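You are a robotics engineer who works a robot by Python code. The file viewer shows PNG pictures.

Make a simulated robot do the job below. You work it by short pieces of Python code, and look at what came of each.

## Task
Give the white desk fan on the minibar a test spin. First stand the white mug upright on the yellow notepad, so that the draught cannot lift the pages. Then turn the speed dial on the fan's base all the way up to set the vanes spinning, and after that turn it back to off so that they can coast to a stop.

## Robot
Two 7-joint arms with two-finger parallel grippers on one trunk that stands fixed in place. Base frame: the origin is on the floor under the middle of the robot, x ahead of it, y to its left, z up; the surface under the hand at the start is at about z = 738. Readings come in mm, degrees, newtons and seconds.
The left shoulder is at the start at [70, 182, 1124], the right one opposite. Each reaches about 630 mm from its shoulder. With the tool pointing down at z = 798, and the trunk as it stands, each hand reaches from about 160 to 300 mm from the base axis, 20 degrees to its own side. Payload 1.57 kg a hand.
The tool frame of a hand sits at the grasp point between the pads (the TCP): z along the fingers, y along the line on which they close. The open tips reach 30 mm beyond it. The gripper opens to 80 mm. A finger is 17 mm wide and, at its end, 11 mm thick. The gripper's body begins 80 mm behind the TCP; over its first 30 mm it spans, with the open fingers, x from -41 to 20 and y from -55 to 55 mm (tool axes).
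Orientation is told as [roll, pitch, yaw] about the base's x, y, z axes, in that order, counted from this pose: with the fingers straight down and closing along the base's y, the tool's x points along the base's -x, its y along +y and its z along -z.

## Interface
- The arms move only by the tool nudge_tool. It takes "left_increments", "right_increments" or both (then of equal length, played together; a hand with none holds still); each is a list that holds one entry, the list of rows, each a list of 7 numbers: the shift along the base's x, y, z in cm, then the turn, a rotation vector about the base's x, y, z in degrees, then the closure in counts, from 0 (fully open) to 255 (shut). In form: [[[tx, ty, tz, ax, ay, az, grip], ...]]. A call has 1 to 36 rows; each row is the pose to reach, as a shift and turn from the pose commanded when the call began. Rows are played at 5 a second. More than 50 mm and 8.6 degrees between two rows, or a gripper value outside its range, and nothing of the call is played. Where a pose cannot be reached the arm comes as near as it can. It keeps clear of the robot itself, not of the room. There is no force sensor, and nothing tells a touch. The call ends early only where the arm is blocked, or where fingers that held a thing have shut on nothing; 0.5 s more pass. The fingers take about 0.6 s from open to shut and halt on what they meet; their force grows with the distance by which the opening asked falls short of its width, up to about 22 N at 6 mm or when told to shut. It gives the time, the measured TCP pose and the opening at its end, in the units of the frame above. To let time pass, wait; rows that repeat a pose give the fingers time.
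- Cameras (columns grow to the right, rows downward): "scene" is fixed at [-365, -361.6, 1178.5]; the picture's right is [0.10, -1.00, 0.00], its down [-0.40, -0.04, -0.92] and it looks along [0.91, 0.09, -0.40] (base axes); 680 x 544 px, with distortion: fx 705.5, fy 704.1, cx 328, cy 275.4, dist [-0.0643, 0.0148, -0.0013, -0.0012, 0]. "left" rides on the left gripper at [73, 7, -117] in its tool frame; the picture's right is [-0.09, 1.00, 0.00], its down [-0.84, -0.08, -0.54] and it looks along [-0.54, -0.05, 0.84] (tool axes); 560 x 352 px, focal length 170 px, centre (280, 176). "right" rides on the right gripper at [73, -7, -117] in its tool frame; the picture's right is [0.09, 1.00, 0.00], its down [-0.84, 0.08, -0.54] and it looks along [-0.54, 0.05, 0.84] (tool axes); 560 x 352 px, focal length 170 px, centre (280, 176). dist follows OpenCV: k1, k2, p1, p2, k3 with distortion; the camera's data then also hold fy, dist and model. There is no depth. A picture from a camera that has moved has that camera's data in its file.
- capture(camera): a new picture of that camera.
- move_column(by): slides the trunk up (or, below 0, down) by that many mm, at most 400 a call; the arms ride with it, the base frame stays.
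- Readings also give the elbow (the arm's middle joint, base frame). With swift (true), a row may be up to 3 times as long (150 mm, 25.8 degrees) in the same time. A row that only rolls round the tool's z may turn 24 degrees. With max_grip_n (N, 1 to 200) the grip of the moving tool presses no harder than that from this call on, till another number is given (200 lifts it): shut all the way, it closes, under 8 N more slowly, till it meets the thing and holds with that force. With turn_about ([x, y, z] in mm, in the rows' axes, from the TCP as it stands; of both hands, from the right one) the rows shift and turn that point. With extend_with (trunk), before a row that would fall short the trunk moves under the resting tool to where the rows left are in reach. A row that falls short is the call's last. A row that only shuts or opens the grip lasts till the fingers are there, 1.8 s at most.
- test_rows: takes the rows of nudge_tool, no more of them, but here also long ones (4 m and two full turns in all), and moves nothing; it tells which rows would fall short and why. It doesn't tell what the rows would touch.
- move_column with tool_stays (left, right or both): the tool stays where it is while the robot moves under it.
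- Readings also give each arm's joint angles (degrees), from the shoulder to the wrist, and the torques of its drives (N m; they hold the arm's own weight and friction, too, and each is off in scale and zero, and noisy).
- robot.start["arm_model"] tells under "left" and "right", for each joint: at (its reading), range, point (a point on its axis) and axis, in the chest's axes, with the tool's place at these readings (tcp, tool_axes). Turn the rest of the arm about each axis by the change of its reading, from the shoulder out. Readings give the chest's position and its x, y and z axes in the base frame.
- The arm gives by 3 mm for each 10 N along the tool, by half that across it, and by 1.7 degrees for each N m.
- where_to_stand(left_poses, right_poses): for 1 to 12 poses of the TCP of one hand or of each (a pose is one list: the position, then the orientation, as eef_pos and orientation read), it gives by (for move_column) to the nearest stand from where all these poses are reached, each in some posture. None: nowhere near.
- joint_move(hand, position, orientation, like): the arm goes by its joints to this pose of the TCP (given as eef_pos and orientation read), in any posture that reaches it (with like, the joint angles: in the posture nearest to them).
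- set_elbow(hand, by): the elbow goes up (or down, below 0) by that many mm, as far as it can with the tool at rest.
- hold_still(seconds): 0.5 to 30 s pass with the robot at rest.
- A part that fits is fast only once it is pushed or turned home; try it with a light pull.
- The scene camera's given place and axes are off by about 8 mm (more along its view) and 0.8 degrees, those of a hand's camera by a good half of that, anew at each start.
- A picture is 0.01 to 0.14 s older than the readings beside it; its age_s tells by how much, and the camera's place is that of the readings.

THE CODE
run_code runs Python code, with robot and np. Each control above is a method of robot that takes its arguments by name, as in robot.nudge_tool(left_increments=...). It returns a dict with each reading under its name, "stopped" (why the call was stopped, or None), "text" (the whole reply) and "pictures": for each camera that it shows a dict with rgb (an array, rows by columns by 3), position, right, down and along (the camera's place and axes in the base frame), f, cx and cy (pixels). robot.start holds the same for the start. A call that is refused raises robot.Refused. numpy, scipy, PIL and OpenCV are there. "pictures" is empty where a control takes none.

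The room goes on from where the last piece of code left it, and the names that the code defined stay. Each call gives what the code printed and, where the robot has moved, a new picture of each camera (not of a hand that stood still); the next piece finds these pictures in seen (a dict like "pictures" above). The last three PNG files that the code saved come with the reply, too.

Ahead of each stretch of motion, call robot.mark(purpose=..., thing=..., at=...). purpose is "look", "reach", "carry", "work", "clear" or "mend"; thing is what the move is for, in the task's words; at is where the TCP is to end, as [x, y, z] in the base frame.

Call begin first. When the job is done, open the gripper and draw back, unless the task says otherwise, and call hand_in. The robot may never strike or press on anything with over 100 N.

Request:
begin()

```text
The code runs in /workdir/runs/start0.
time: 0.0
left_eef_pos: [325.3, -43.8, 976.8]
left_orientation: [0.0, 0.1, 0.0]
left_finger_gap: 80.1
left_joint angles: [93.6, -2.1, -77.6, 82.9, 92.1, -102.6, 85.6]
left_joint torques: [6.43, -0.03, 2.63, 0.11, -0.01, 0.16, 0.02]
left_elbow: [287.8, 150.5, 1144.0]
right_eef_pos: [278.0, -362.4, 1030.2]
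right_orientation: [0.0, 0.1, 0.2]
right_finger_gap: 80.0
right_joint angles: [8.4, 105.5, 9.3, 103.3, 109.5, -103.2, 15.7]
right_joint torques: [3.05, 4.62, 3.09, -0.9, 0.0, -0.04, 0.0]
right_elbow: [81.4, -390.7, 1190.2]
trunk travel left (down, up): [-761.0, 179.0]
chest position: [2.8, -2.3, 1123.6]
chest axes: [[1.0, 0.0004, -0.0021], [-0.0004, 1.0, 0.0021], [0.0021, -0.0021, 1.0]]
at 0 s; pictures: scene, right, left
```

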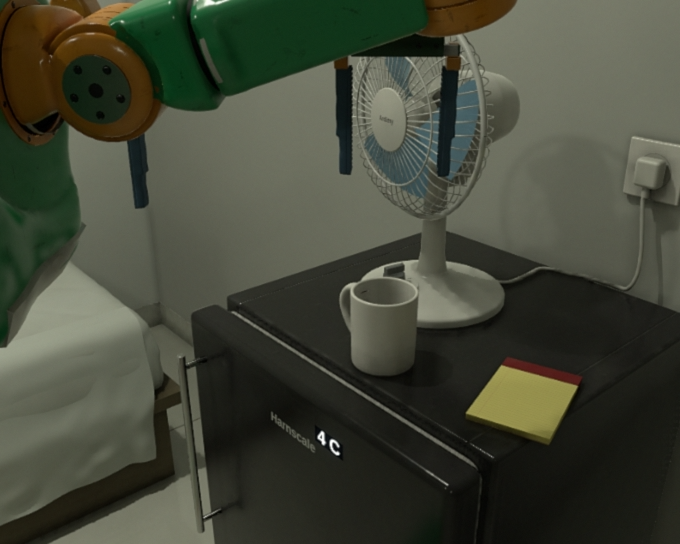

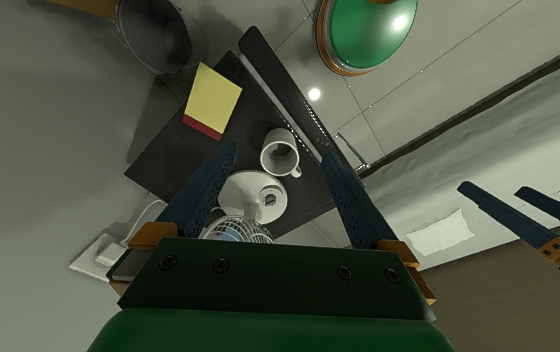

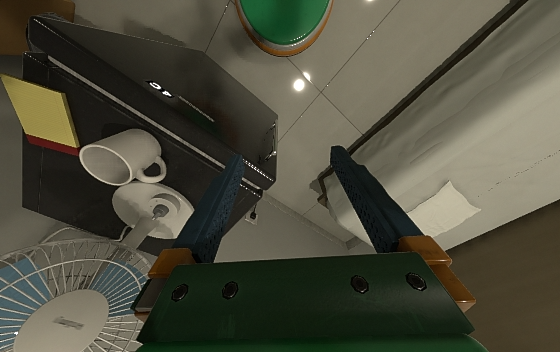

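```python
import cv2, json
from PIL import Image
S=robot.start
print(S.keys())
for k,v in S['pictures'].items():
    print(k,{a:(b if a!='rgb' else b.shape) for a,b in v.items()})
print(S['arm_model'])
def up(p,name,box=None,s=3):
    im=Image.fromarray(p['rgb'])
    if box: im=im.crop(box)
    im=im.resize((im.width*s,im.height*s),Image.LANCZOS); im.save(name)
P0=S['pictures']
up(P0['scene'],'a.png',(300,220,620,460),4)
up(P0['right'],'b.png',(160,40,360,260),5)
up(P0['left'],'c.png',(0,60,240,260),5)
```

```text
dict_keys(['stopped', 'text', 'time', 'left_eef_pos', 'left_orientation', 'left_finger_gap', 'left_joint angles', 'left_joint torques', 'left_elbow', 'right_eef_pos', 'right_orientation', 'right_finger_gap', 'right_joint angles', 'right_joint torques', 'right_elbow', 'trunk travel left (down, up)', 'chest position', 'chest axes', 'pictures', 'arm_model'])
scene {'position': array([-365. , -361.6, 1178.5]), 'right': array([ 0.0954, -0.9954,  0.    ]), 'down': array([-0.4003, -0.0383, -0.9156]), 'along': array([ 0.9114,  0.0873, -0.4021]), 'f': 705.5, 'cx': 328.0, 'cy': 275.4, 'fy': 704.1, 'dist': array([-0.0643,  0.0148, -0.0013, -0.0012,  0.    ]), 'model': 'radial', 'age_s': 0.127, 'rgb': (544, 680, 3)}
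right {'position': array([ 205.2, -369.2, 1148.8]), 'right': array([-0.0949,  0.9954,  0.001 ]), 'down': array([0.8376, 0.0793, 0.5405]), 'along': array([ 0.5379,  0.0522, -0.8414]), 'f': 169.8, 'cx': 280.0, 'cy': 176.0, 'age_s': 0.105, 'rgb': (352, 560, 3)}
left {'position': array([ 251.9,  -38.8, 1093.6]), 'right': array([0.0909, 0.9958, 0.0019]), 'down': array([ 0.8386, -0.0775,  0.5392]), 'along': array([ 0.5371, -0.0475, -0.8421]), 'f': 169.8, 'cx': 280.0, 'cy': 176.0, 'age_s': 0.109, 'rgb': (352, 560, 3)}
{'left': {'at': [93.6, -2.09, -77.61, 82.9, 92.09, -102.59, 85.64], 'range': [[-66.0, 170.0], [-23.0, 147.0], [-147.0, 147.0], [2.0, 144.0], [-164.0, 164.0], [-115.0, 115.0], [-172.0, 172.0]], 'point': [[67.6, 132.2, -0.3], [67.6, 184.4, -0.4], [133.0, 182.0, 3.8], [284.3, 154.6, 18.5], [311.4, 93.8, 33.6], [321.6, -39.6, 63.8], [321.7, -39.7, 8.8]], 'axis': [[0.0, -1.0, 0.0021], [-0.065, 0.0021, 0.9979], [-0.9972, 0.0363, -0.065], [0.0556, -0.2164, -0.9747], [-0.0741, 0.9726, -0.2202], [-0.9971, -0.0765, -0.0025], [-0.0026, 0.002, 1.0]], 'slides': [False, False, False, False, False, False, False], 'tcp': [322.1, -40.0, -146.2], 'tool_axes': [[-1.0, -0.0005, -0.0026], [-0.0005, 1.0, -0.002], [0.0026, -0.002, -1.0]]}, 'right': {'at': [8.43, 105.54, 9.27, 103.33, 109.54, -103.22, 15.68], 'range': [[-66.0, 170.0], [-23.0, 147.0], [-147.0, 147.0], [2.0, 144.0], [-164.0, 164.0], [-115.0, 115.0], [-172.0, 172.0]], 'point': [[67.6, -127.4, 0.2], [67.6, -179.6, 0.3], [65.0, -242.7, 17.8], [80.3, -389.0, 65.4], [144.7, -392.6, 87.6], [273.1, -356.4, 119.2], [273.2, -356.5, 64.2]], 'axis': [[0.0, -1.0, 0.0021], [-0.9889, -0.0003, -0.1488], [-0.0399, -0.9629, 0.267], [-0.3008, 0.2664, 0.9157], [0.9364, 0.2646, 0.2306], [0.2711, -0.9626, 0.0039], [0.003, -0.0032, -1.0]], 'slides':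 [False, False, False, False, False, False, False], 'tcp': [273.7, -357.0, -90.8], 'tool_axes': [[-1.0, -0.0008, -0.003], [-0.0008, 1.0, -0.0032], [0.003, -0.0032, -1.0]]}}
at 0 s; pictures: a.png, b.png, c.png
```

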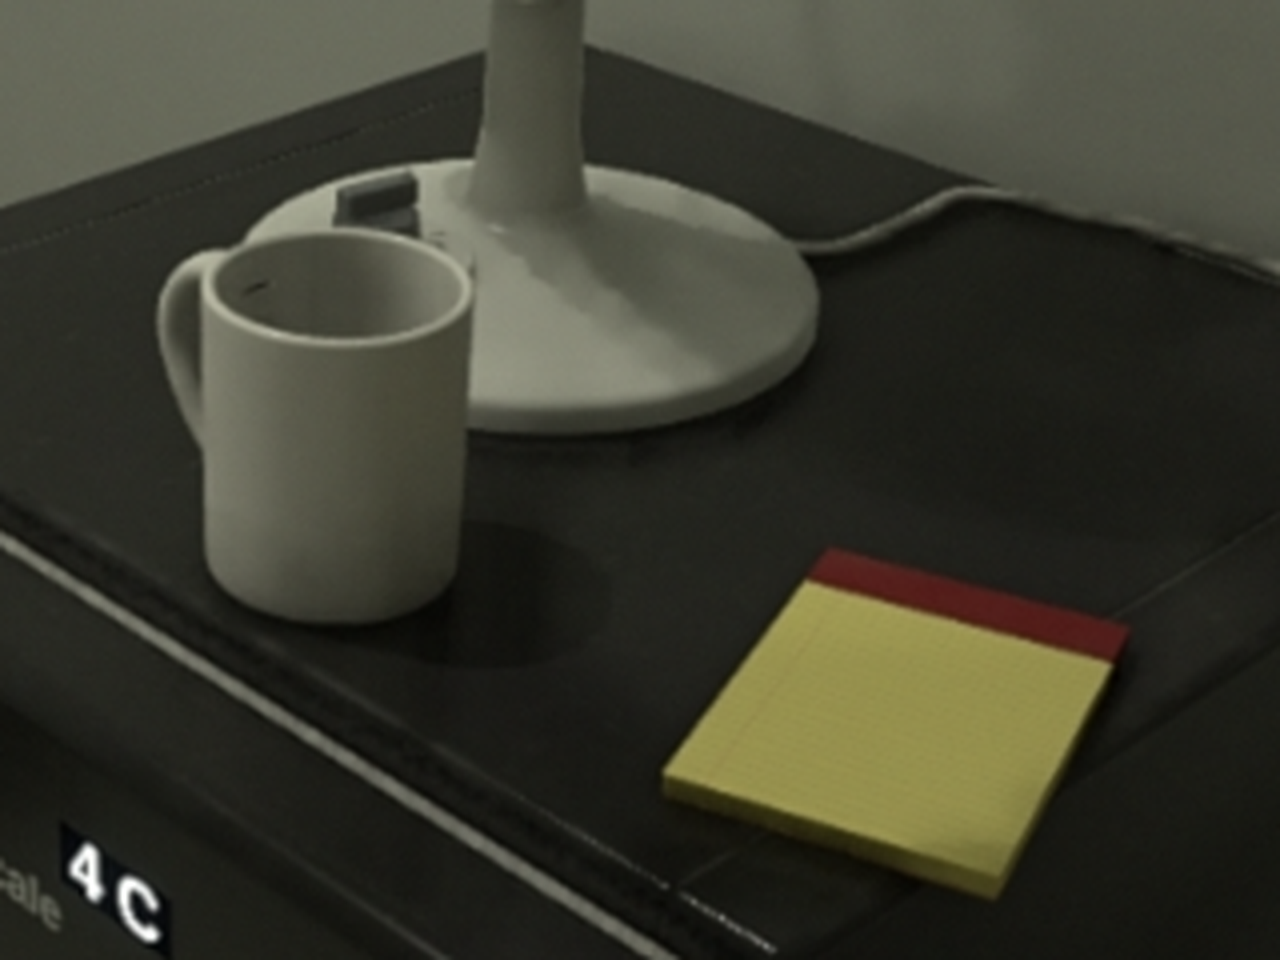

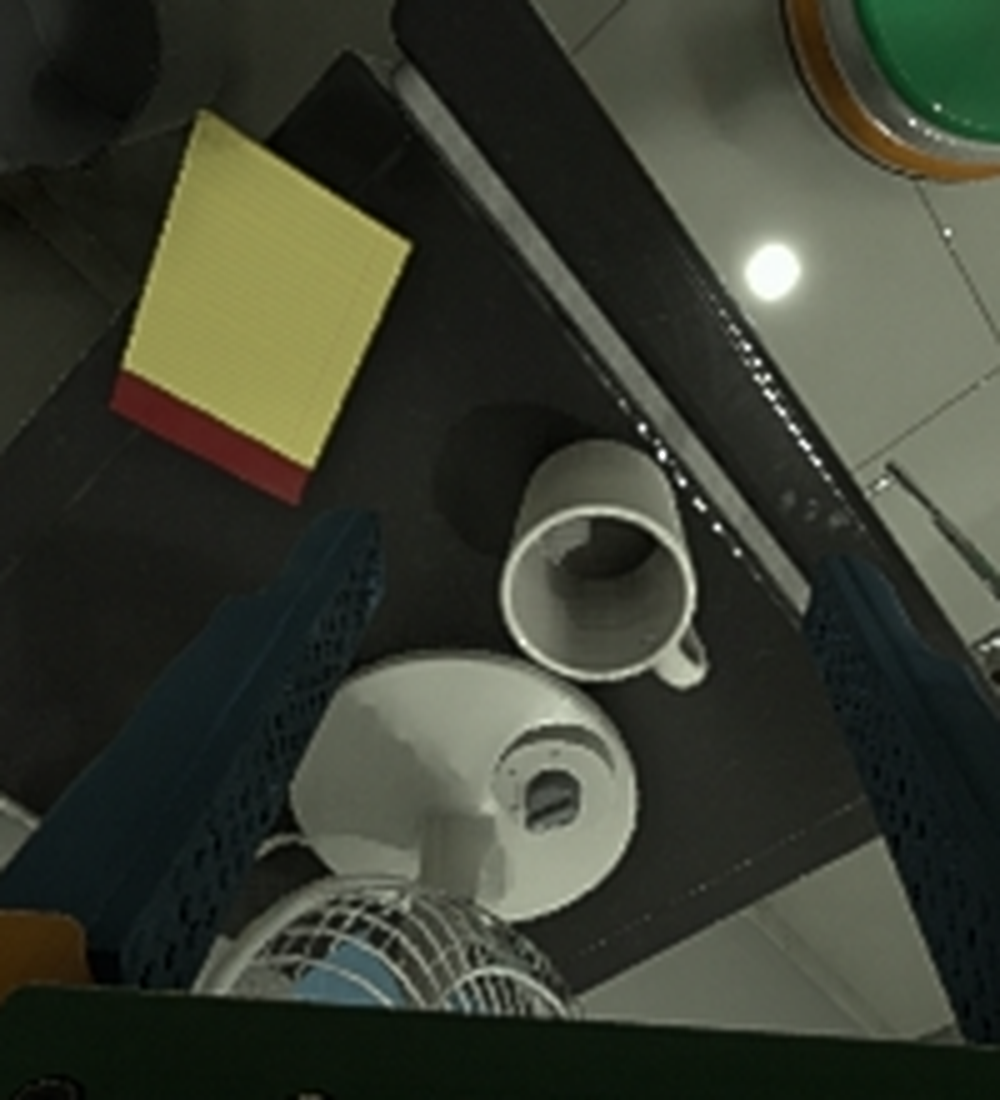

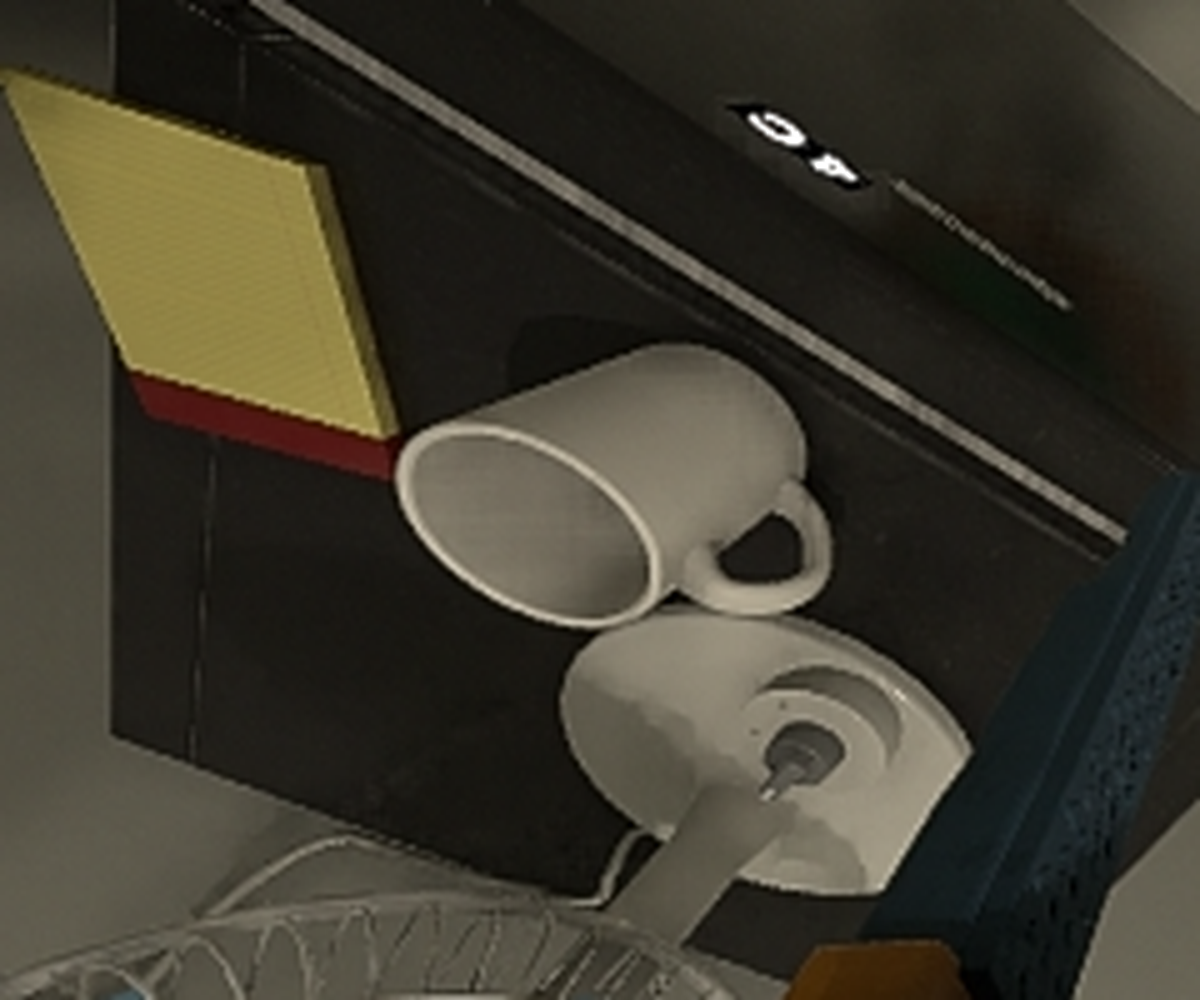

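```python
def ray(p,u,v):
    if 'dist' in p:
        K=np.array([[p['f'],0,p['cx']],[0,p['fy'],p['cy']],[0,0,1]])
        x,y=cv2.undistortPoints(np.array([[[u,v]]],float),K,p['dist'])[0,0]
    else:
        x,y=(u-p['cx'])/p['f'],(v-p['cy'])/p['f']
    d=p['along']+x*p['right']+y*p['down']
    return p['position'],d/np.linalg.norm(d)
def proj(p,X):
    X=np.atleast_2d(np.array(X,float))-p['position']
    c=np.stack([X@p['right'],X@p['down'],X@p['along']],1)
    if 'dist' in p:
        K=np.array([[p['f'],0,p['cx']],[0,p['fy'],p['cy']],[0,0,1]])
        return cv2.projectPoints(c,np.zeros(3),np.zeros(3),K,p['dist'])[0][:,0]
    return np.stack([p['cx']+p['f']*c[:,0]/c[:,2],p['cy']+p['f']*c[:,1]/c[:,2]],1)
def onz(p,u,v,z):
    o,d=ray(p,u,v); return o+d*(z-o[2])/d[2]
def tri(obs):
    A=np.zeros((3,3));b=np.zeros(3);R=[]
    for p,u,v in obs:
        o,d=ray(p,u,v);M=np.eye(3)-np.outer(d,d);A+=M;b+=M@o;R.append((o,M))
    X=np.linalg.solve(A,b)
    return X.round(1),[round(float(np.linalg.norm(M@(X-o))),1) for o,M in R]
sc,ri,le=P0['scene'],P0['right'],P0['left']
A=lambda x,y:(sc,300+x/4-.5,220+y/4-.5)
B=lambda x,y:(ri,160+x/5-.5,40+y/5-.5)
C=lambda x,y:(le,x/5-.5,60+y/5-.5)
print('pad near left',tri([A(665,772),B(413,243),C(309,168)]))
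print('pad near right',tri([A(1000,878),B(203,109),C(2,74)]))
print('pad red/yellow left',tri([A(806,581),B(313,469),C(382,438)]))
print('pad red/y right',tri([A(1112,663),B(122,371),C(131,369)]))
print('pad far right',tri([A(1131,627),B(110,406),C(149,413)]))
print('pad far left',tri([A(829,548),B(298,505)]))
print('mug rim centre',tri([A(338,286),B(598,593),C(530,524)]))
print('dial',tri([A(376,183),B(552,810),C(785,780)]))
print('top corner',tri([A(588,45),]*1+[A(588,45.5)]) if 0 else onz(sc,447,231,738), onz(le,22.5,207,738), onz(ri,125,174,738))
up(sc,'a.png',(320,20,540,260),5)
up(ri,'b.png',(240,170,300,230),16)
up(le,'c.png',(130,180,200,240),16)
```

```text
pad near left (array([ 253.4, -443.7,  751.6]), [4.4, 3.8, 4.3])
pad near right (array([ 215.1, -523.4,  752.6]), [3.1, 4.4, 4.1])
pad red/yellow left (array([ 355. , -493.6,  751.5]), [3.8, 3.5, 3.4])
pad red/y right (array([ 316.9, -573.9,  752.2]), [3.3, 3.6, 3.7])
pad far right (array([ 334.3, -582.6,  752.9]), [4.0, 4.6, 4.3])
pad far left (array([ 367. , -501.3,  759.8]), [1.1, 1.1])
mug rim centre (array([ 364.8, -354.7,  835.9]), [3.6, 2.7, 2.9])
dial (array([ 521.3, -365. ,  800.3]), [5.6, 7.2, 4.4])
top corner [ 854.15633449 -462.18280013  738.        ] [ 515.00215643 -787.48152704  738.        ] [ 502.72518482 -784.20852313  738.        ]
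at 0 s; pictures: a.png, b.png, c.png
```

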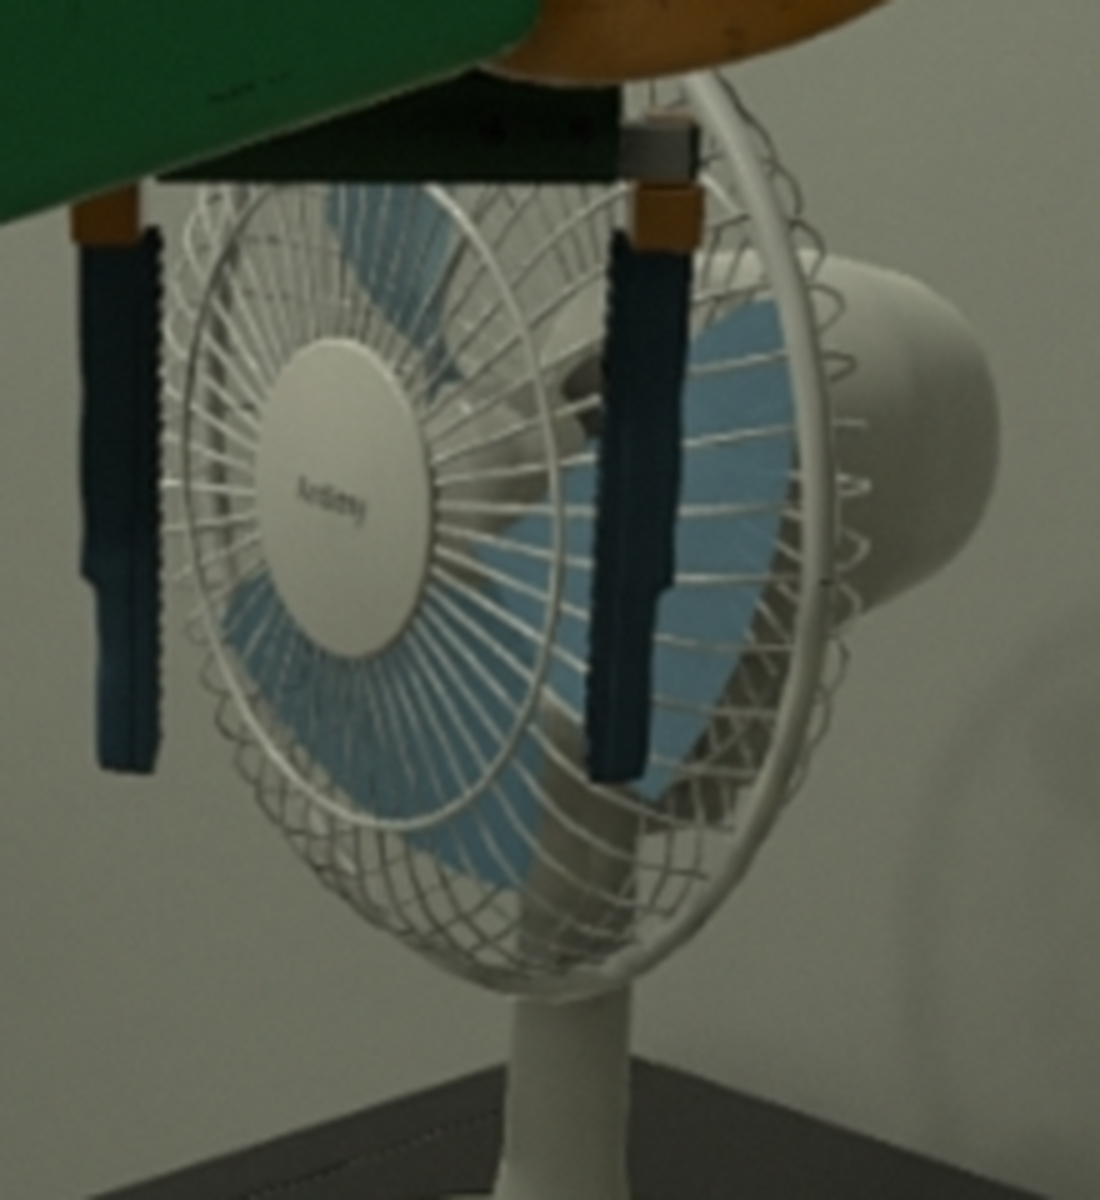

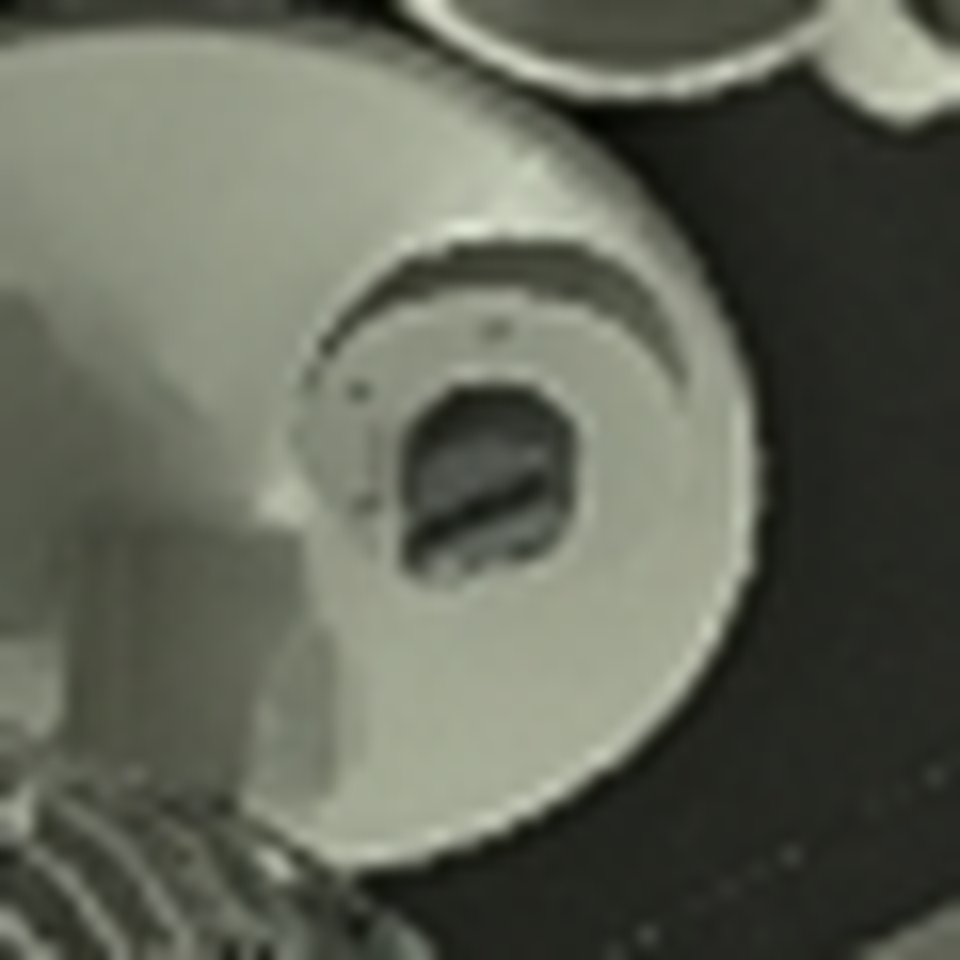

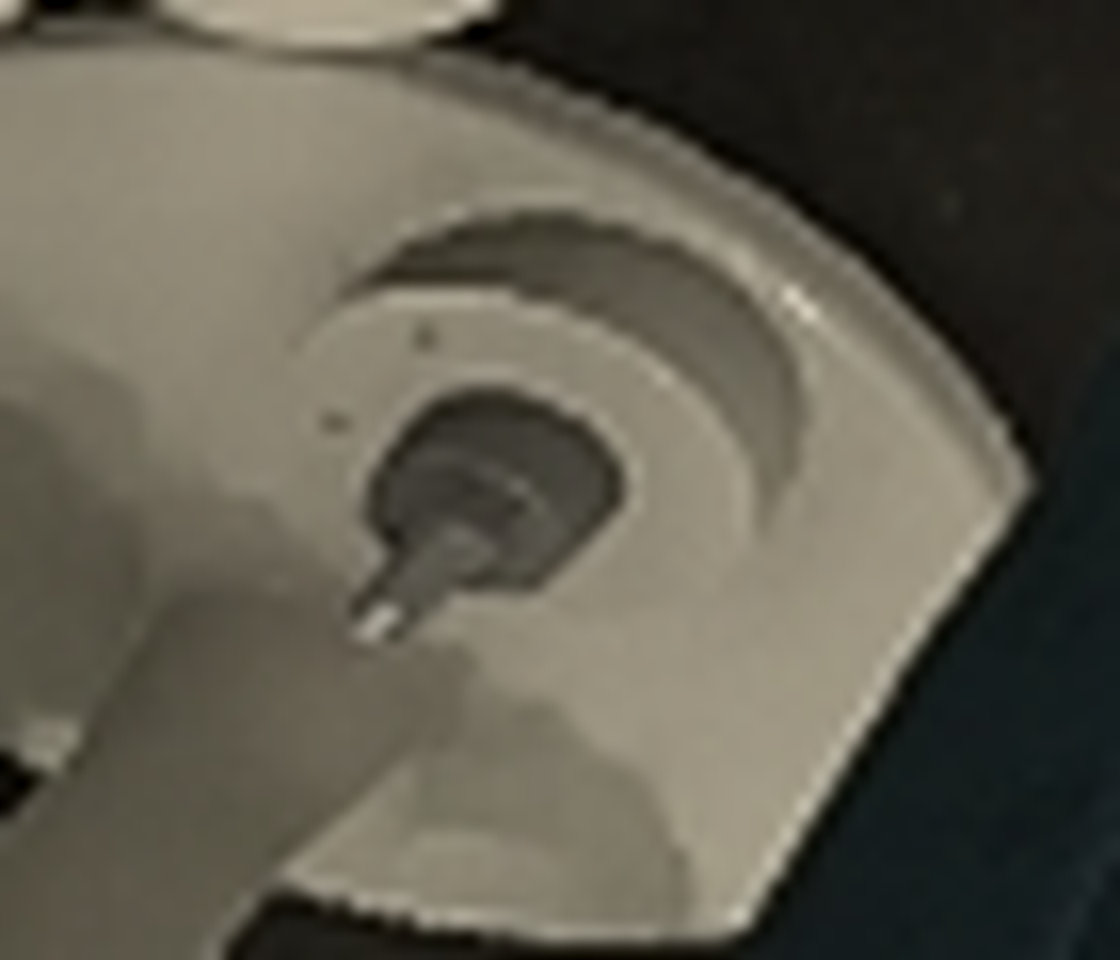

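```python
up(le,'c.png',(0,200,200,352),6)
up(ri,'b.png',(60,20,400,300),4)
up(sc,'a.png',(100,100,680,544),2)
print(tri([(sc,320+343/5,20+499/5),(le,68,322)]))
```

```text
(array([ 516.8, -353. , 1004.9]), [0.6, 0.6])
at 0 s; pictures: c.png, b.png, a.png
```

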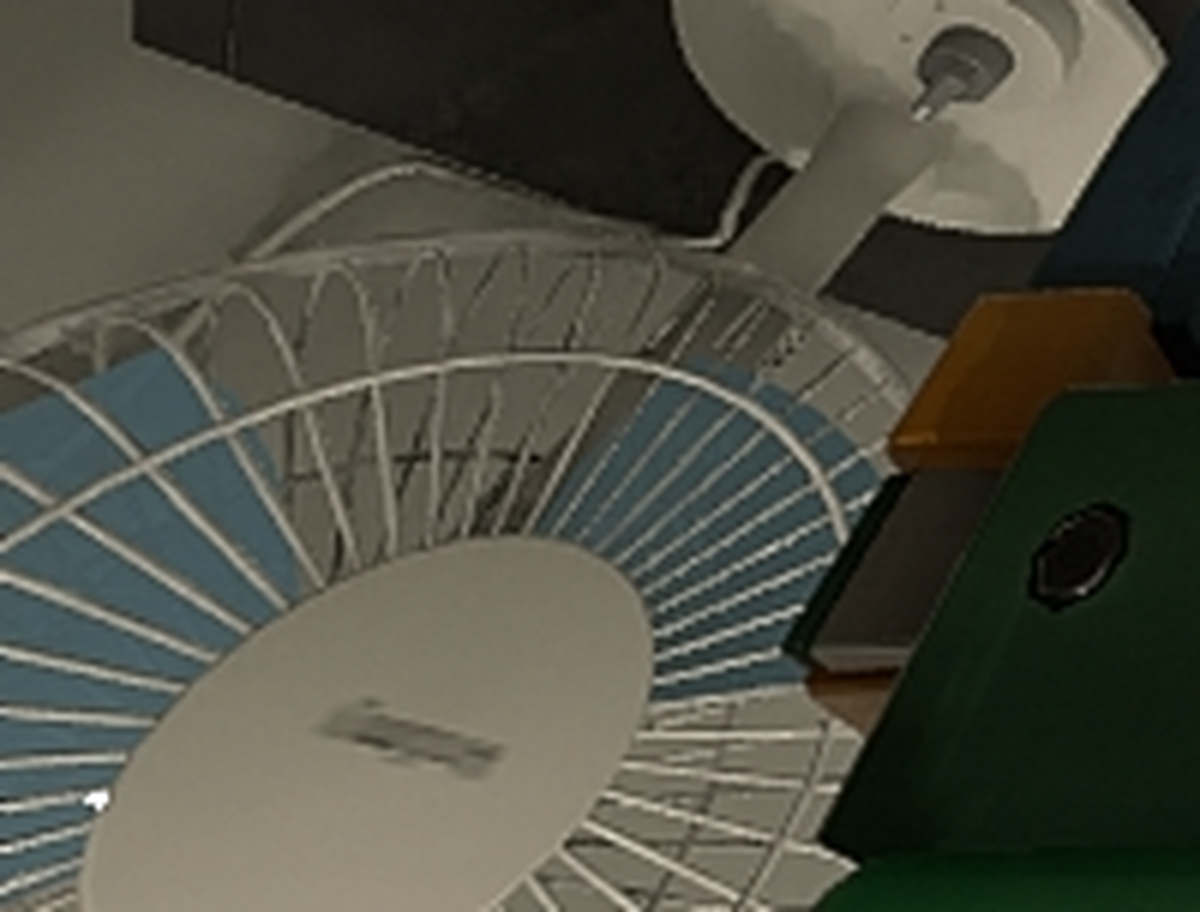

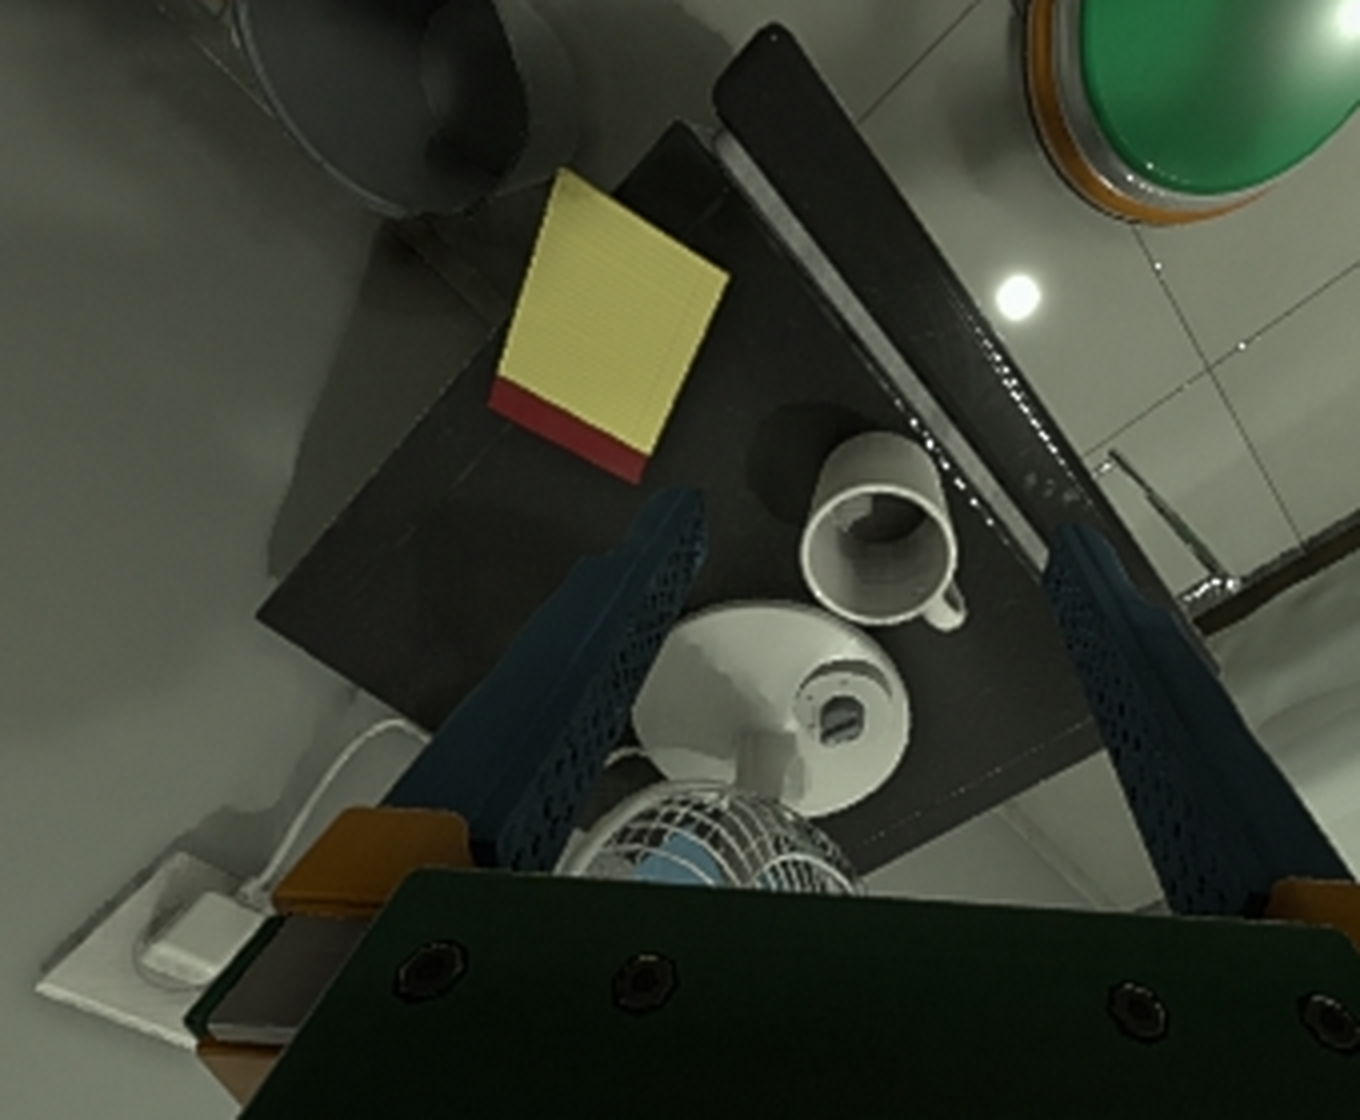

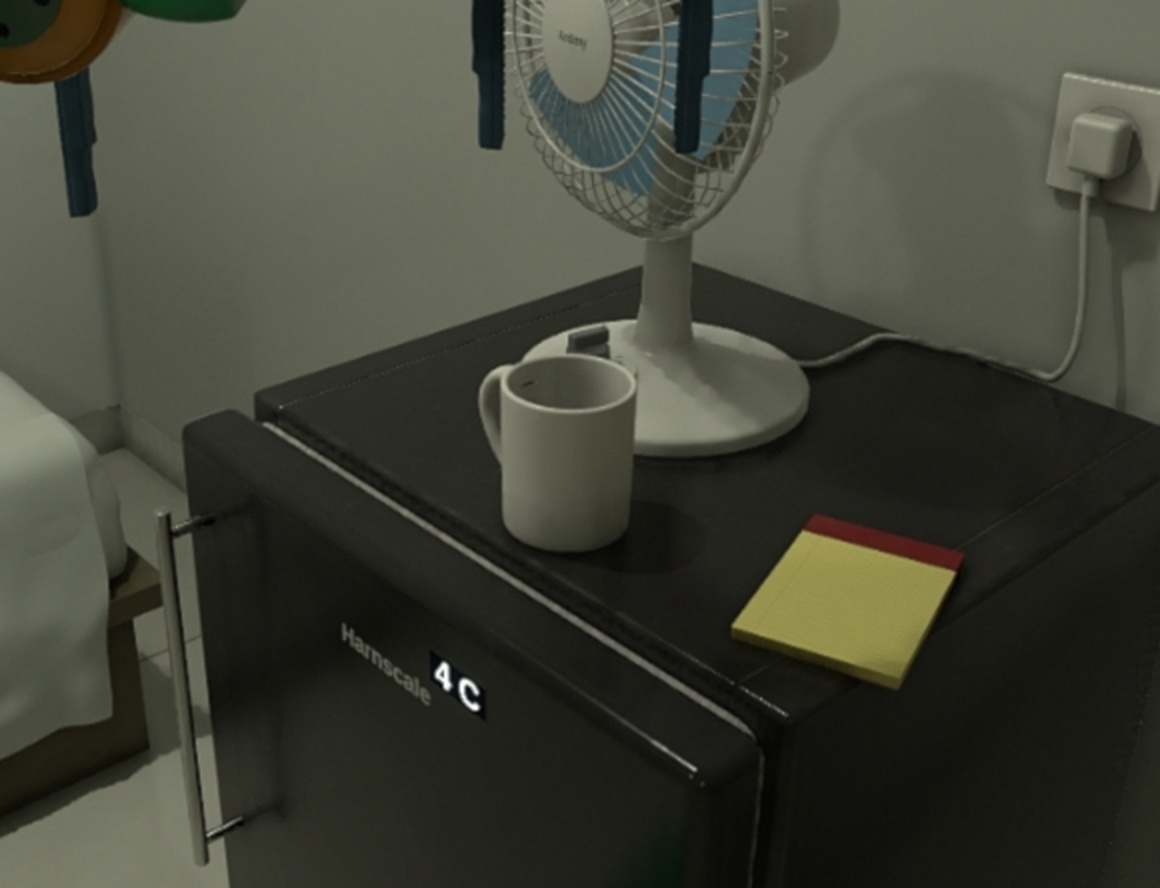

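```python
from scipy.spatial.transform import Rotation as Rot
from scipy.optimize import least_squares
R0=np.diag([-1.,1,-1])
def Rof(o): return Rot.from_euler('xyz',o,degrees=True).as_matrix()@R0
def oof(R): return Rot.from_matrix(R@R0.T).as_euler('xyz',degrees=True)
def toolpts(st,h,pts): return np.array(st[h+'_eef_pos'])+np.array(pts,float)@Rof(st[h+'_orientation']).T
tips=[[sx*8.5,sy*y,30] for sy in(1,-1) for y in(40,51) for sx in(1,-1)]
def draw(p,name,box,s,pts=(),lines=(),gain=1):
    im=np.array(Image.fromarray(p['rgb']).crop(box).resize(((box[2]-box[0])*s,(box[3]-box[1])*s),Image.BICUBIC))
    if gain!=1: im=(255*(im/255.)**(1/gain)).astype(np.uint8)
    f=lambda X:((proj(p,X)+.5-np.array(box[:2]))*s)
    if len(pts):
        for u,v in f(pts): cv2.circle(im,(int(round(u)),int(round(v))),3,(255,0,0),-1)
    for L in lines: cv2.polylines(im,[f(L).round().astype(np.int32)],False,(255,60,0),1,cv2.LINE_AA)
    Image.fromarray(im).save(name)
allt=np.vstack([toolpts(S,'right',tips),toolpts(S,'left',tips)])
draw(sc,'a.png',(120,130,470,230),4,allt,gain=1.6)
draw(ri,'b.png',(200,120,560,220),4,allt,gain=1.6)
draw(le,'c.png',(200,120,380,220),7,toolpts(S,'left',tips),gain=1.6)
```

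```text
at 0 s; pictures: a.png, b.png, c.png
```

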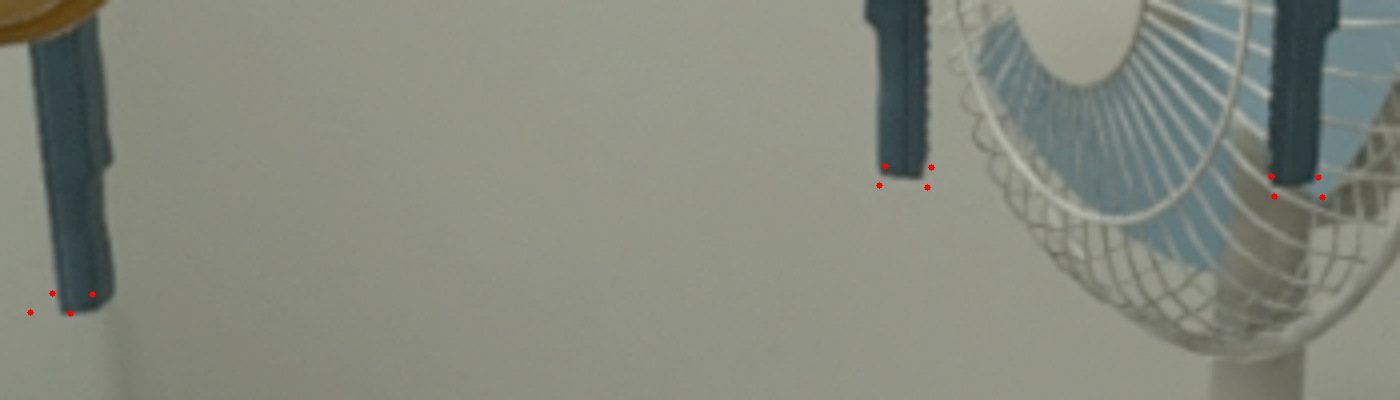

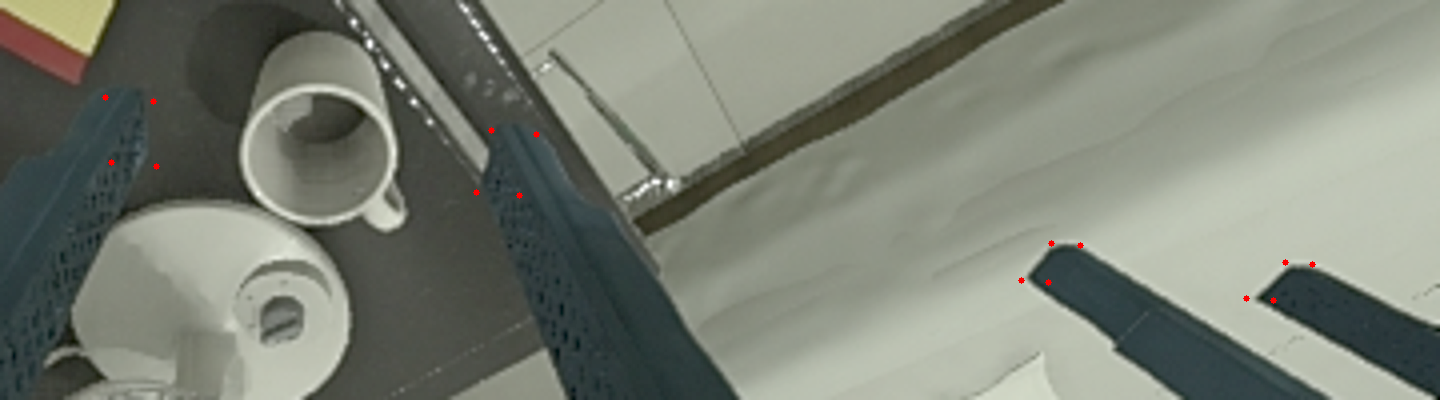

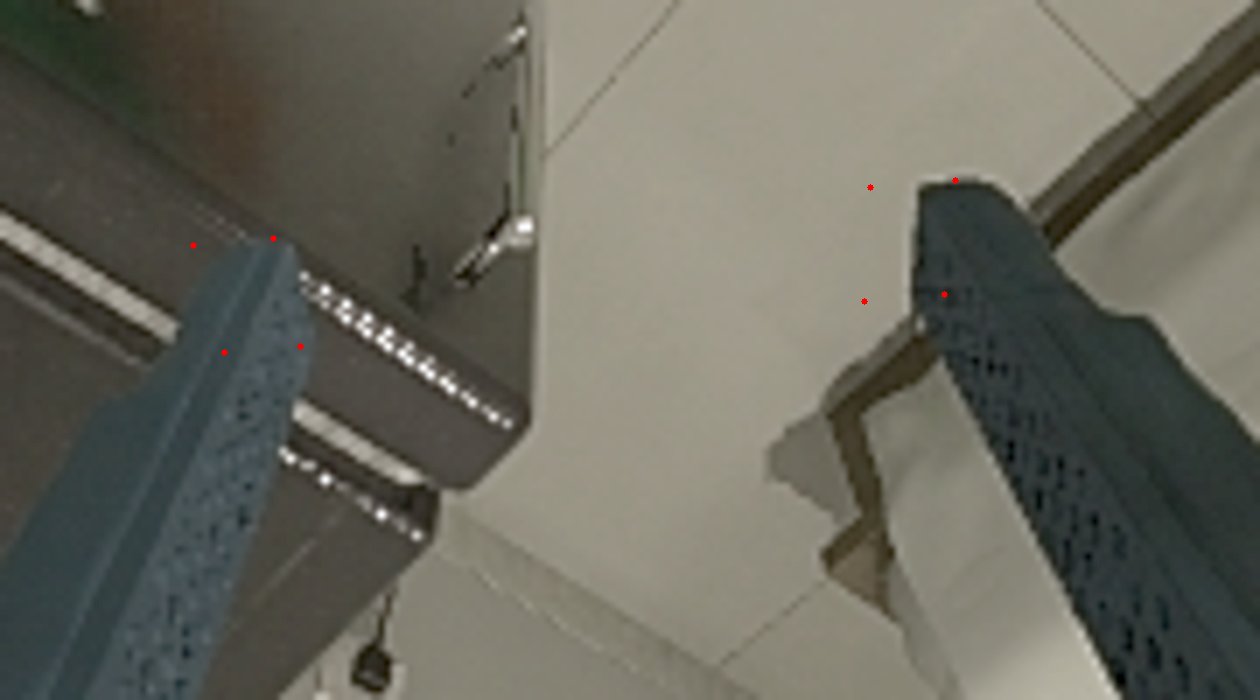

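```python
def adj(p,x):
    q=dict(p); M=np.stack([p['right'],p['down'],p['along']],1)
    M2=M@Rot.from_rotvec(np.radians(x[3:6])).as_matrix()
    q['position']=p['position']+M@x[:3]; q['right'],q['down'],q['along']=M2.T
    return q
Z=lambda c,x0,y0,s:(lambda x,y:(c,x0+x/s-.5,y0+y/s-.5))
a=Z('scene',300,220,4);b=Z('right',160,40,5);c=Z('left',0,60,5)
a2=Z('scene',100,100,2);b2=Z('right',60,20,4);c2=Z('left',0,200,6)
b3=Z('right',240,170,16);c3=Z('left',130,180,16)
PT={'nl':[a(665,772),b(413,243),c(309,168)],'nr':[a(1000,878),b(203,109),c(2,74)],
'yl':[a(806,581),b(313,469),c(382,438)],'yr':[a(1112,663),b(122,371),c(131,369)],'fr':[a(1131,627),b(110,406),c(149,413)],'fl':[a(829,548),b(298,505)],
'backcorner':[b2(256,617),c(112,735)],'pointer':[b3(445,572),c3(375,625),a(405,174)],
'hub':[('scene',320+345/5-.5,20+499/5-.5),c2(412,738)],
'sockTL':[a2(1065,73),b2(36,988)],
'hbar':[a2(163,513),b2(1232,585)],
'm1':[b3(360,390),c3(335,422)],'m2':[b3(495,328),c3(425,337)]}
a4=Z('scene',120,130,4);b4=Z('right',200,120,4);c4=Z('left',200,120,7)
tp=lambda h,s:toolpts(S,h,[[8,s*45.5,30]])[0]
KN=[(tp('left',-1),a4(80,314)),(tp('right',1),a4(902,178)),(tp('right',-1),a4(1293,186)),
(tp('right',-1),b4(122,89)),(tp('right',1),b4(512,124)),(tp('left',-1),b4(1067,244)),(tp('left',1),b4(1302,265)),
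(tp('left',-1),c4(262,236)),(tp('left',1),c4(960,181))]
names=[k for k in PT if k not in('hbar',)]
X0=np.array([tri([(P0[cc],u,v) for cc,u,v in PT[k]])[0] for k in names])
cams=['scene','right','left']
def res(x):
    Q={k:adj(P0[k],x[6*i:6*i+6]) for i,k in enumerate(cams)}
    X=x[18:].reshape(-1,3); r=[]
    for k,Xk in zip(names,X):
        for cc,u,v in PT[k]: r+=list((proj(Q[cc],Xk)[0]-[u,v])/(0.5 if k not in('hub','pointer') else 1.5))
    for Xk,(cc,u,v) in KN: r+=list((proj(Q[cc],Xk)[0]-[u,v])/1.2)
    r+=list(x[:6]/[5,5,8,.5,.5,.5])+list(x[6:12]/[3,3,4,.3,.3,.3])+list(x[12:18]/[3,3,4,.3,.3,.3])
    r+=list((X[:6,2]-X[:6,2].mean())/0.5); r.append((X[6,2]-738)/3)
    return np.array(r)
sol=least_squares(res,np.r_[np.zeros(18),X0.ravel()],loss='soft_l1')
np.set_printoptions(suppress=True,precision=2,linewidth=150)
print(sol.x[:18].reshape(3,6),sol.cost)
CAL={k:sol.x[6*i:6*i+6] for i,k in enumerate(cams)}
W=dict(zip(names,sol.x[18:].reshape(-1,3)))
for k in W: print(k,W[k])
print(res(sol.x))
Q={k:adj(P0[k],CAL[k]) for k in cams}
rim=[a(207,285),a(338,230),a(470,290),a(338,343),a(250,326),a(430,327),a(250,245),a(420,243),
b(503,593),b(598,510),b(693,593),b(598,677),c(403,475),c(475,427),c(657,570),c(590,622)]
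def circ(cn,r,n=(0,0,1),N=360):
    n=np.array(n,float);n/=np.linalg.norm(n);u=np.cross(n,[0.01,0.02,1] if abs(n[2])<.9 else [0,1,0]);u/=np.linalg.norm(u);v=np.cross(n,u)
    t=np.linspace(0,2*np.pi,N);return np.array(cn)+r*(np.outer(np.cos(t),u)+np.outer(np.sin(t),v))
def rres(x):
    L=circ(x[:3],x[3],N=2000); pr={k:proj(Q[k],L) for k in cams}
    return [np.min(np.linalg.norm(pr[cc]-[u,v],axis=1)) for cc,u,v in rim]
m=least_squares(rres,[365,-355,835,37],diff_step=1e-4);print(m.x,m.fun)
MUG=m.x
Ls=[circ(MUG[:3],MUG[3]),circ([*MUG[:2],742],MUG[3]+2)]
draw(Q['scene'],'a.png',(320,250,440,390),6,lines=Ls);draw(Q['right'],'b.png',(240,110,320,190),8,lines=Ls);draw(Q['left'],'c.png',(60,110,180,200),7,lines=Ls)
```

```text
[[ -0.61   3.84 -16.59   0.06  -0.22   0.51]
 [ -0.09   2.29   3.12   0.18   0.17  -0.25]
 [ -4.47   0.88   2.16   0.24  -0.09   0.31]] 40.412067256775906
nl [ 253.16 -444.46  747.41]
nr [ 214.07 -525.41  747.08]
yl [ 354.64 -494.34  747.75]
yr [ 316.25 -575.7   747.42]
fr [ 334.56 -585.01  747.66]
fl [ 374.97 -503.64  747.59]
backcorner [ 505.98 -784.55  737.83]
pointer [ 524.6  -372.76  804.46]
hub [ 511.62 -351.85 1005.15]
sockTL [ 472.09 -640.23 1014.03]
m1 [ 508.3  -388.65  776.25]
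m2 [ 492.83 -366.25  776.42]
[ -0.41   0.13  -0.38   0.45  -0.45   0.    -0.1   -1.48  -0.57   0.1    0.13  -2.16  -0.03   0.42  -0.57  -0.41   0.61   0.39   0.01  -0.31   0.02
  -1.48   0.1    0.46  -0.22   0.84  -0.33   0.17  -0.03   0.56  -0.32   0.47  -0.81   0.48  -0.01   0.38  -0.05  -0.35  -0.41   0.32  -0.17  -0.03
  -0.29   0.17  -0.06   0.48  -0.04   0.35   0.56 -25.98   0.68  -0.96  -0.02   0.21  -0.01  -0.19  -0.04   0.48  -0.03  -0.41  -0.21   0.04   1.95
   0.75   0.77   0.46   0.43   0.19   0.72   0.29   0.64   0.07   0.29  -0.01   0.29   0.81  -0.96  -0.08  -0.12   0.77  -2.07   0.13  -0.44   1.03
  -0.03   0.76   0.78   0.62   0.58  -0.85  -1.49   0.29   0.54   0.79  -0.29   1.03  -0.15  -0.81   0.53  -0.12   0.35   0.21  -0.06]
[ 365.98 -353.47  835.46   38.29] [0.18 0.3  0.32 0.33 0.2  0.37 0.23 0.34 0.82 0.19 0.26 0.03 0.17 0.15 0.06 0.33]
at 0 s; pictures: a.png, b.png, c.png
```

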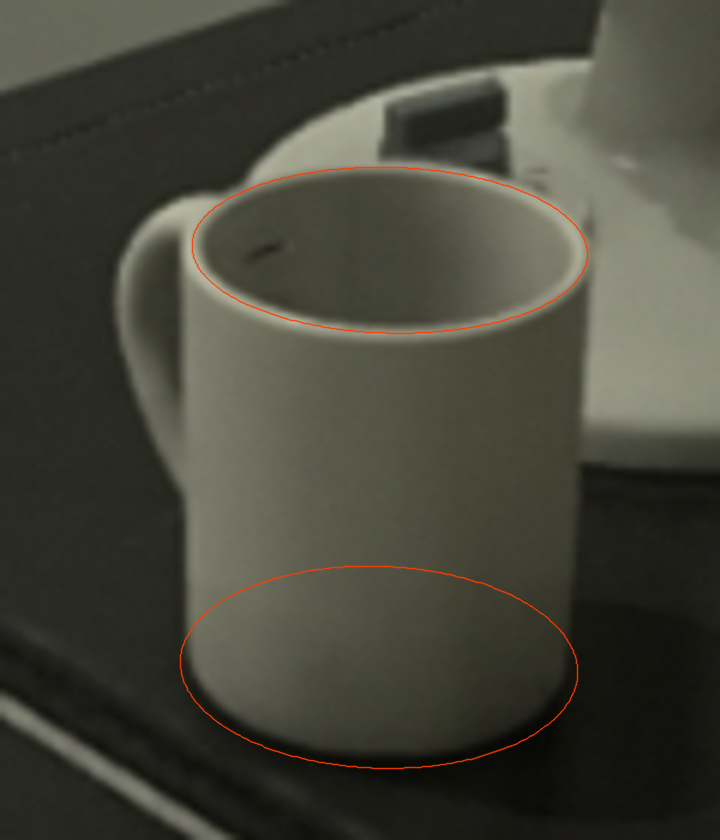

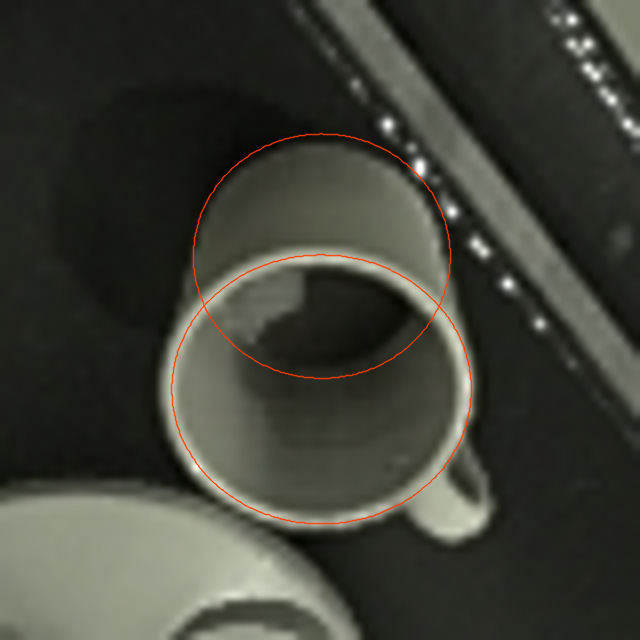

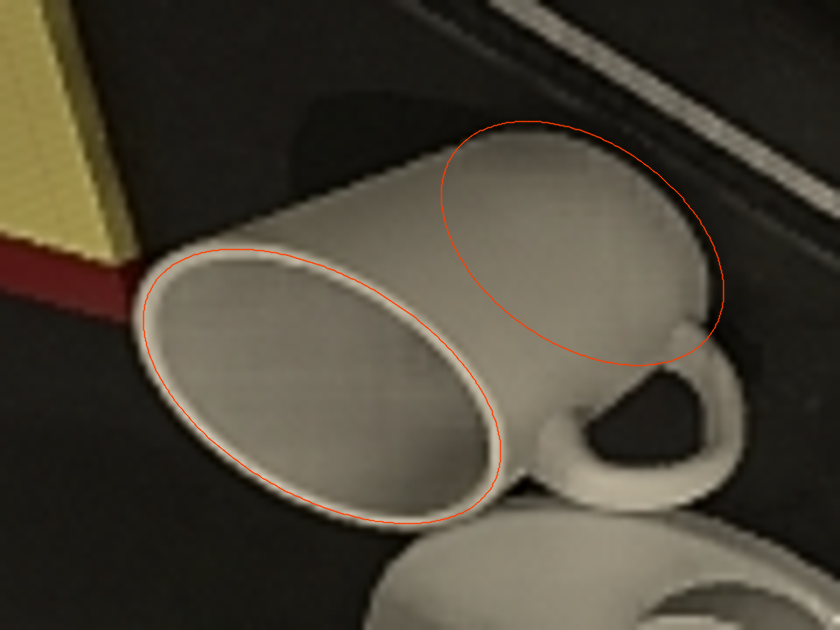

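```python
names=[k for k in PT if k not in('hbar','sockTL')]
X0=np.array([W[k] for k in names])
sol=least_squares(res,np.r_[sol.x[:18],X0.ravel()],loss='soft_l1')
CAL={k:sol.x[6*i:6*i+6] for i,k in enumerate(cams)};W=dict(zip(names,sol.x[18:].reshape(-1,3)))
print(sol.x[:18].reshape(3,6));print(W)
Q={k:adj(P0[k],CAL[k]) for k in cams}
MUG=least_squares(rres,MUG,diff_step=1e-4).x;print(MUG)
PADC=np.mean([W[k] for k in('nl','nr','fr','fl')],0);print(PADC)
print('front corner',onz(Q['right'],*b2(680,120)[1:],738))
# pad thickness
for dz in(8,9,10,11): print(dz,(proj(Q['scene'],[W['nl']-[0,0,dz],W['nr']-[0,0,dz]])+.5-[300,220])*4)
cmd={'p':np.array(S['right_eef_pos']),'R':Rof(S['right_orientation']),'g':0}
G=lambda mm:int(round(255*(1-mm/80)))
def rows(path):
    return [[ [*((np.array(p)-cmd['p'])/10).tolist(),*np.degrees(Rot.from_matrix(R@cmd['R'].T).as_rotvec()).tolist(),int(round(g))] for p,R,g in path]]
def go(path,**kw):
    global last
    last=robot.nudge_tool(right_increments=rows(path),**kw)
    print(last['text'])
    if last['stopped']: print('STOPPED',last['stopped'])
    cmd['p'],cmd['R'],cmd['g']=np.array(path[-1][0],float),path[-1][1],path[-1][2]
    return last
Rg=Rof([0,0,15]); off=MUG[3]*np.array([np.cos(np.radians(105)),np.sin(np.radians(105)),0])
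pg=np.array([MUG[0],MUG[1],MUG[2]-10])+off
pp=np.array([PADC[0],PADC[1],MUG[2]])+off
print(pg,pp)
print(robot.test_rows(right_increments=rows([(pg+[0,0,70],Rg,128),(pg,Rg,128),(pg+[0,0,40],Rg,255),(pp+[0,0,30],Rg,255),(pp,Rg,255)]))['text'])
```

```text
[[  1.37   1.17 -13.17  -0.14  -0.3    0.49]
 [  0.65   1.83   2.16  -0.04   0.05  -0.28]
 [ -4.35   0.77   2.48   0.19  -0.1    0.23]]
{'nl': array([ 254.01, -444.82,  747.55]), 'nr': array([ 214.88, -525.61,  747.3 ]), 'yl': array([ 355.37, -494.54,  747.78]), 'yr': array([ 317.02, -575.77,  747.59]), 'fr': array([ 335.34, -585.06,  747.83]), 'fl': array([ 375.58, -503.76,  747.63]), 'backcorner': array([ 508.5 , -787.96,  737.08]), 'pointer': array([ 526.17, -373.23,  803.4 ]), 'hub': array([ 512.18, -352.25, 1004.68]), 'm1': array([ 509.63, -388.99,  776.34]), 'm2': array([ 494.03, -366.49,  776.55])}
[ 366.76 -353.94  835.01   38.24]
[ 294.95 -514.81  747.58]
front corner [ 189.59 -469.01  738.  ]
8 [[661.69 797.48]
 [995.87 902.13]]
9 [[661.41 800.58]
 [995.37 905.34]]
10 [[661.14 803.68]
 [994.87 908.54]]
11 [[660.86 806.77]
 [994.38 911.74]]
[ 356.86 -317.    825.01] [ 285.05 -477.88  835.01]
every row is in reach
at 0 s; pictures: scene
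```

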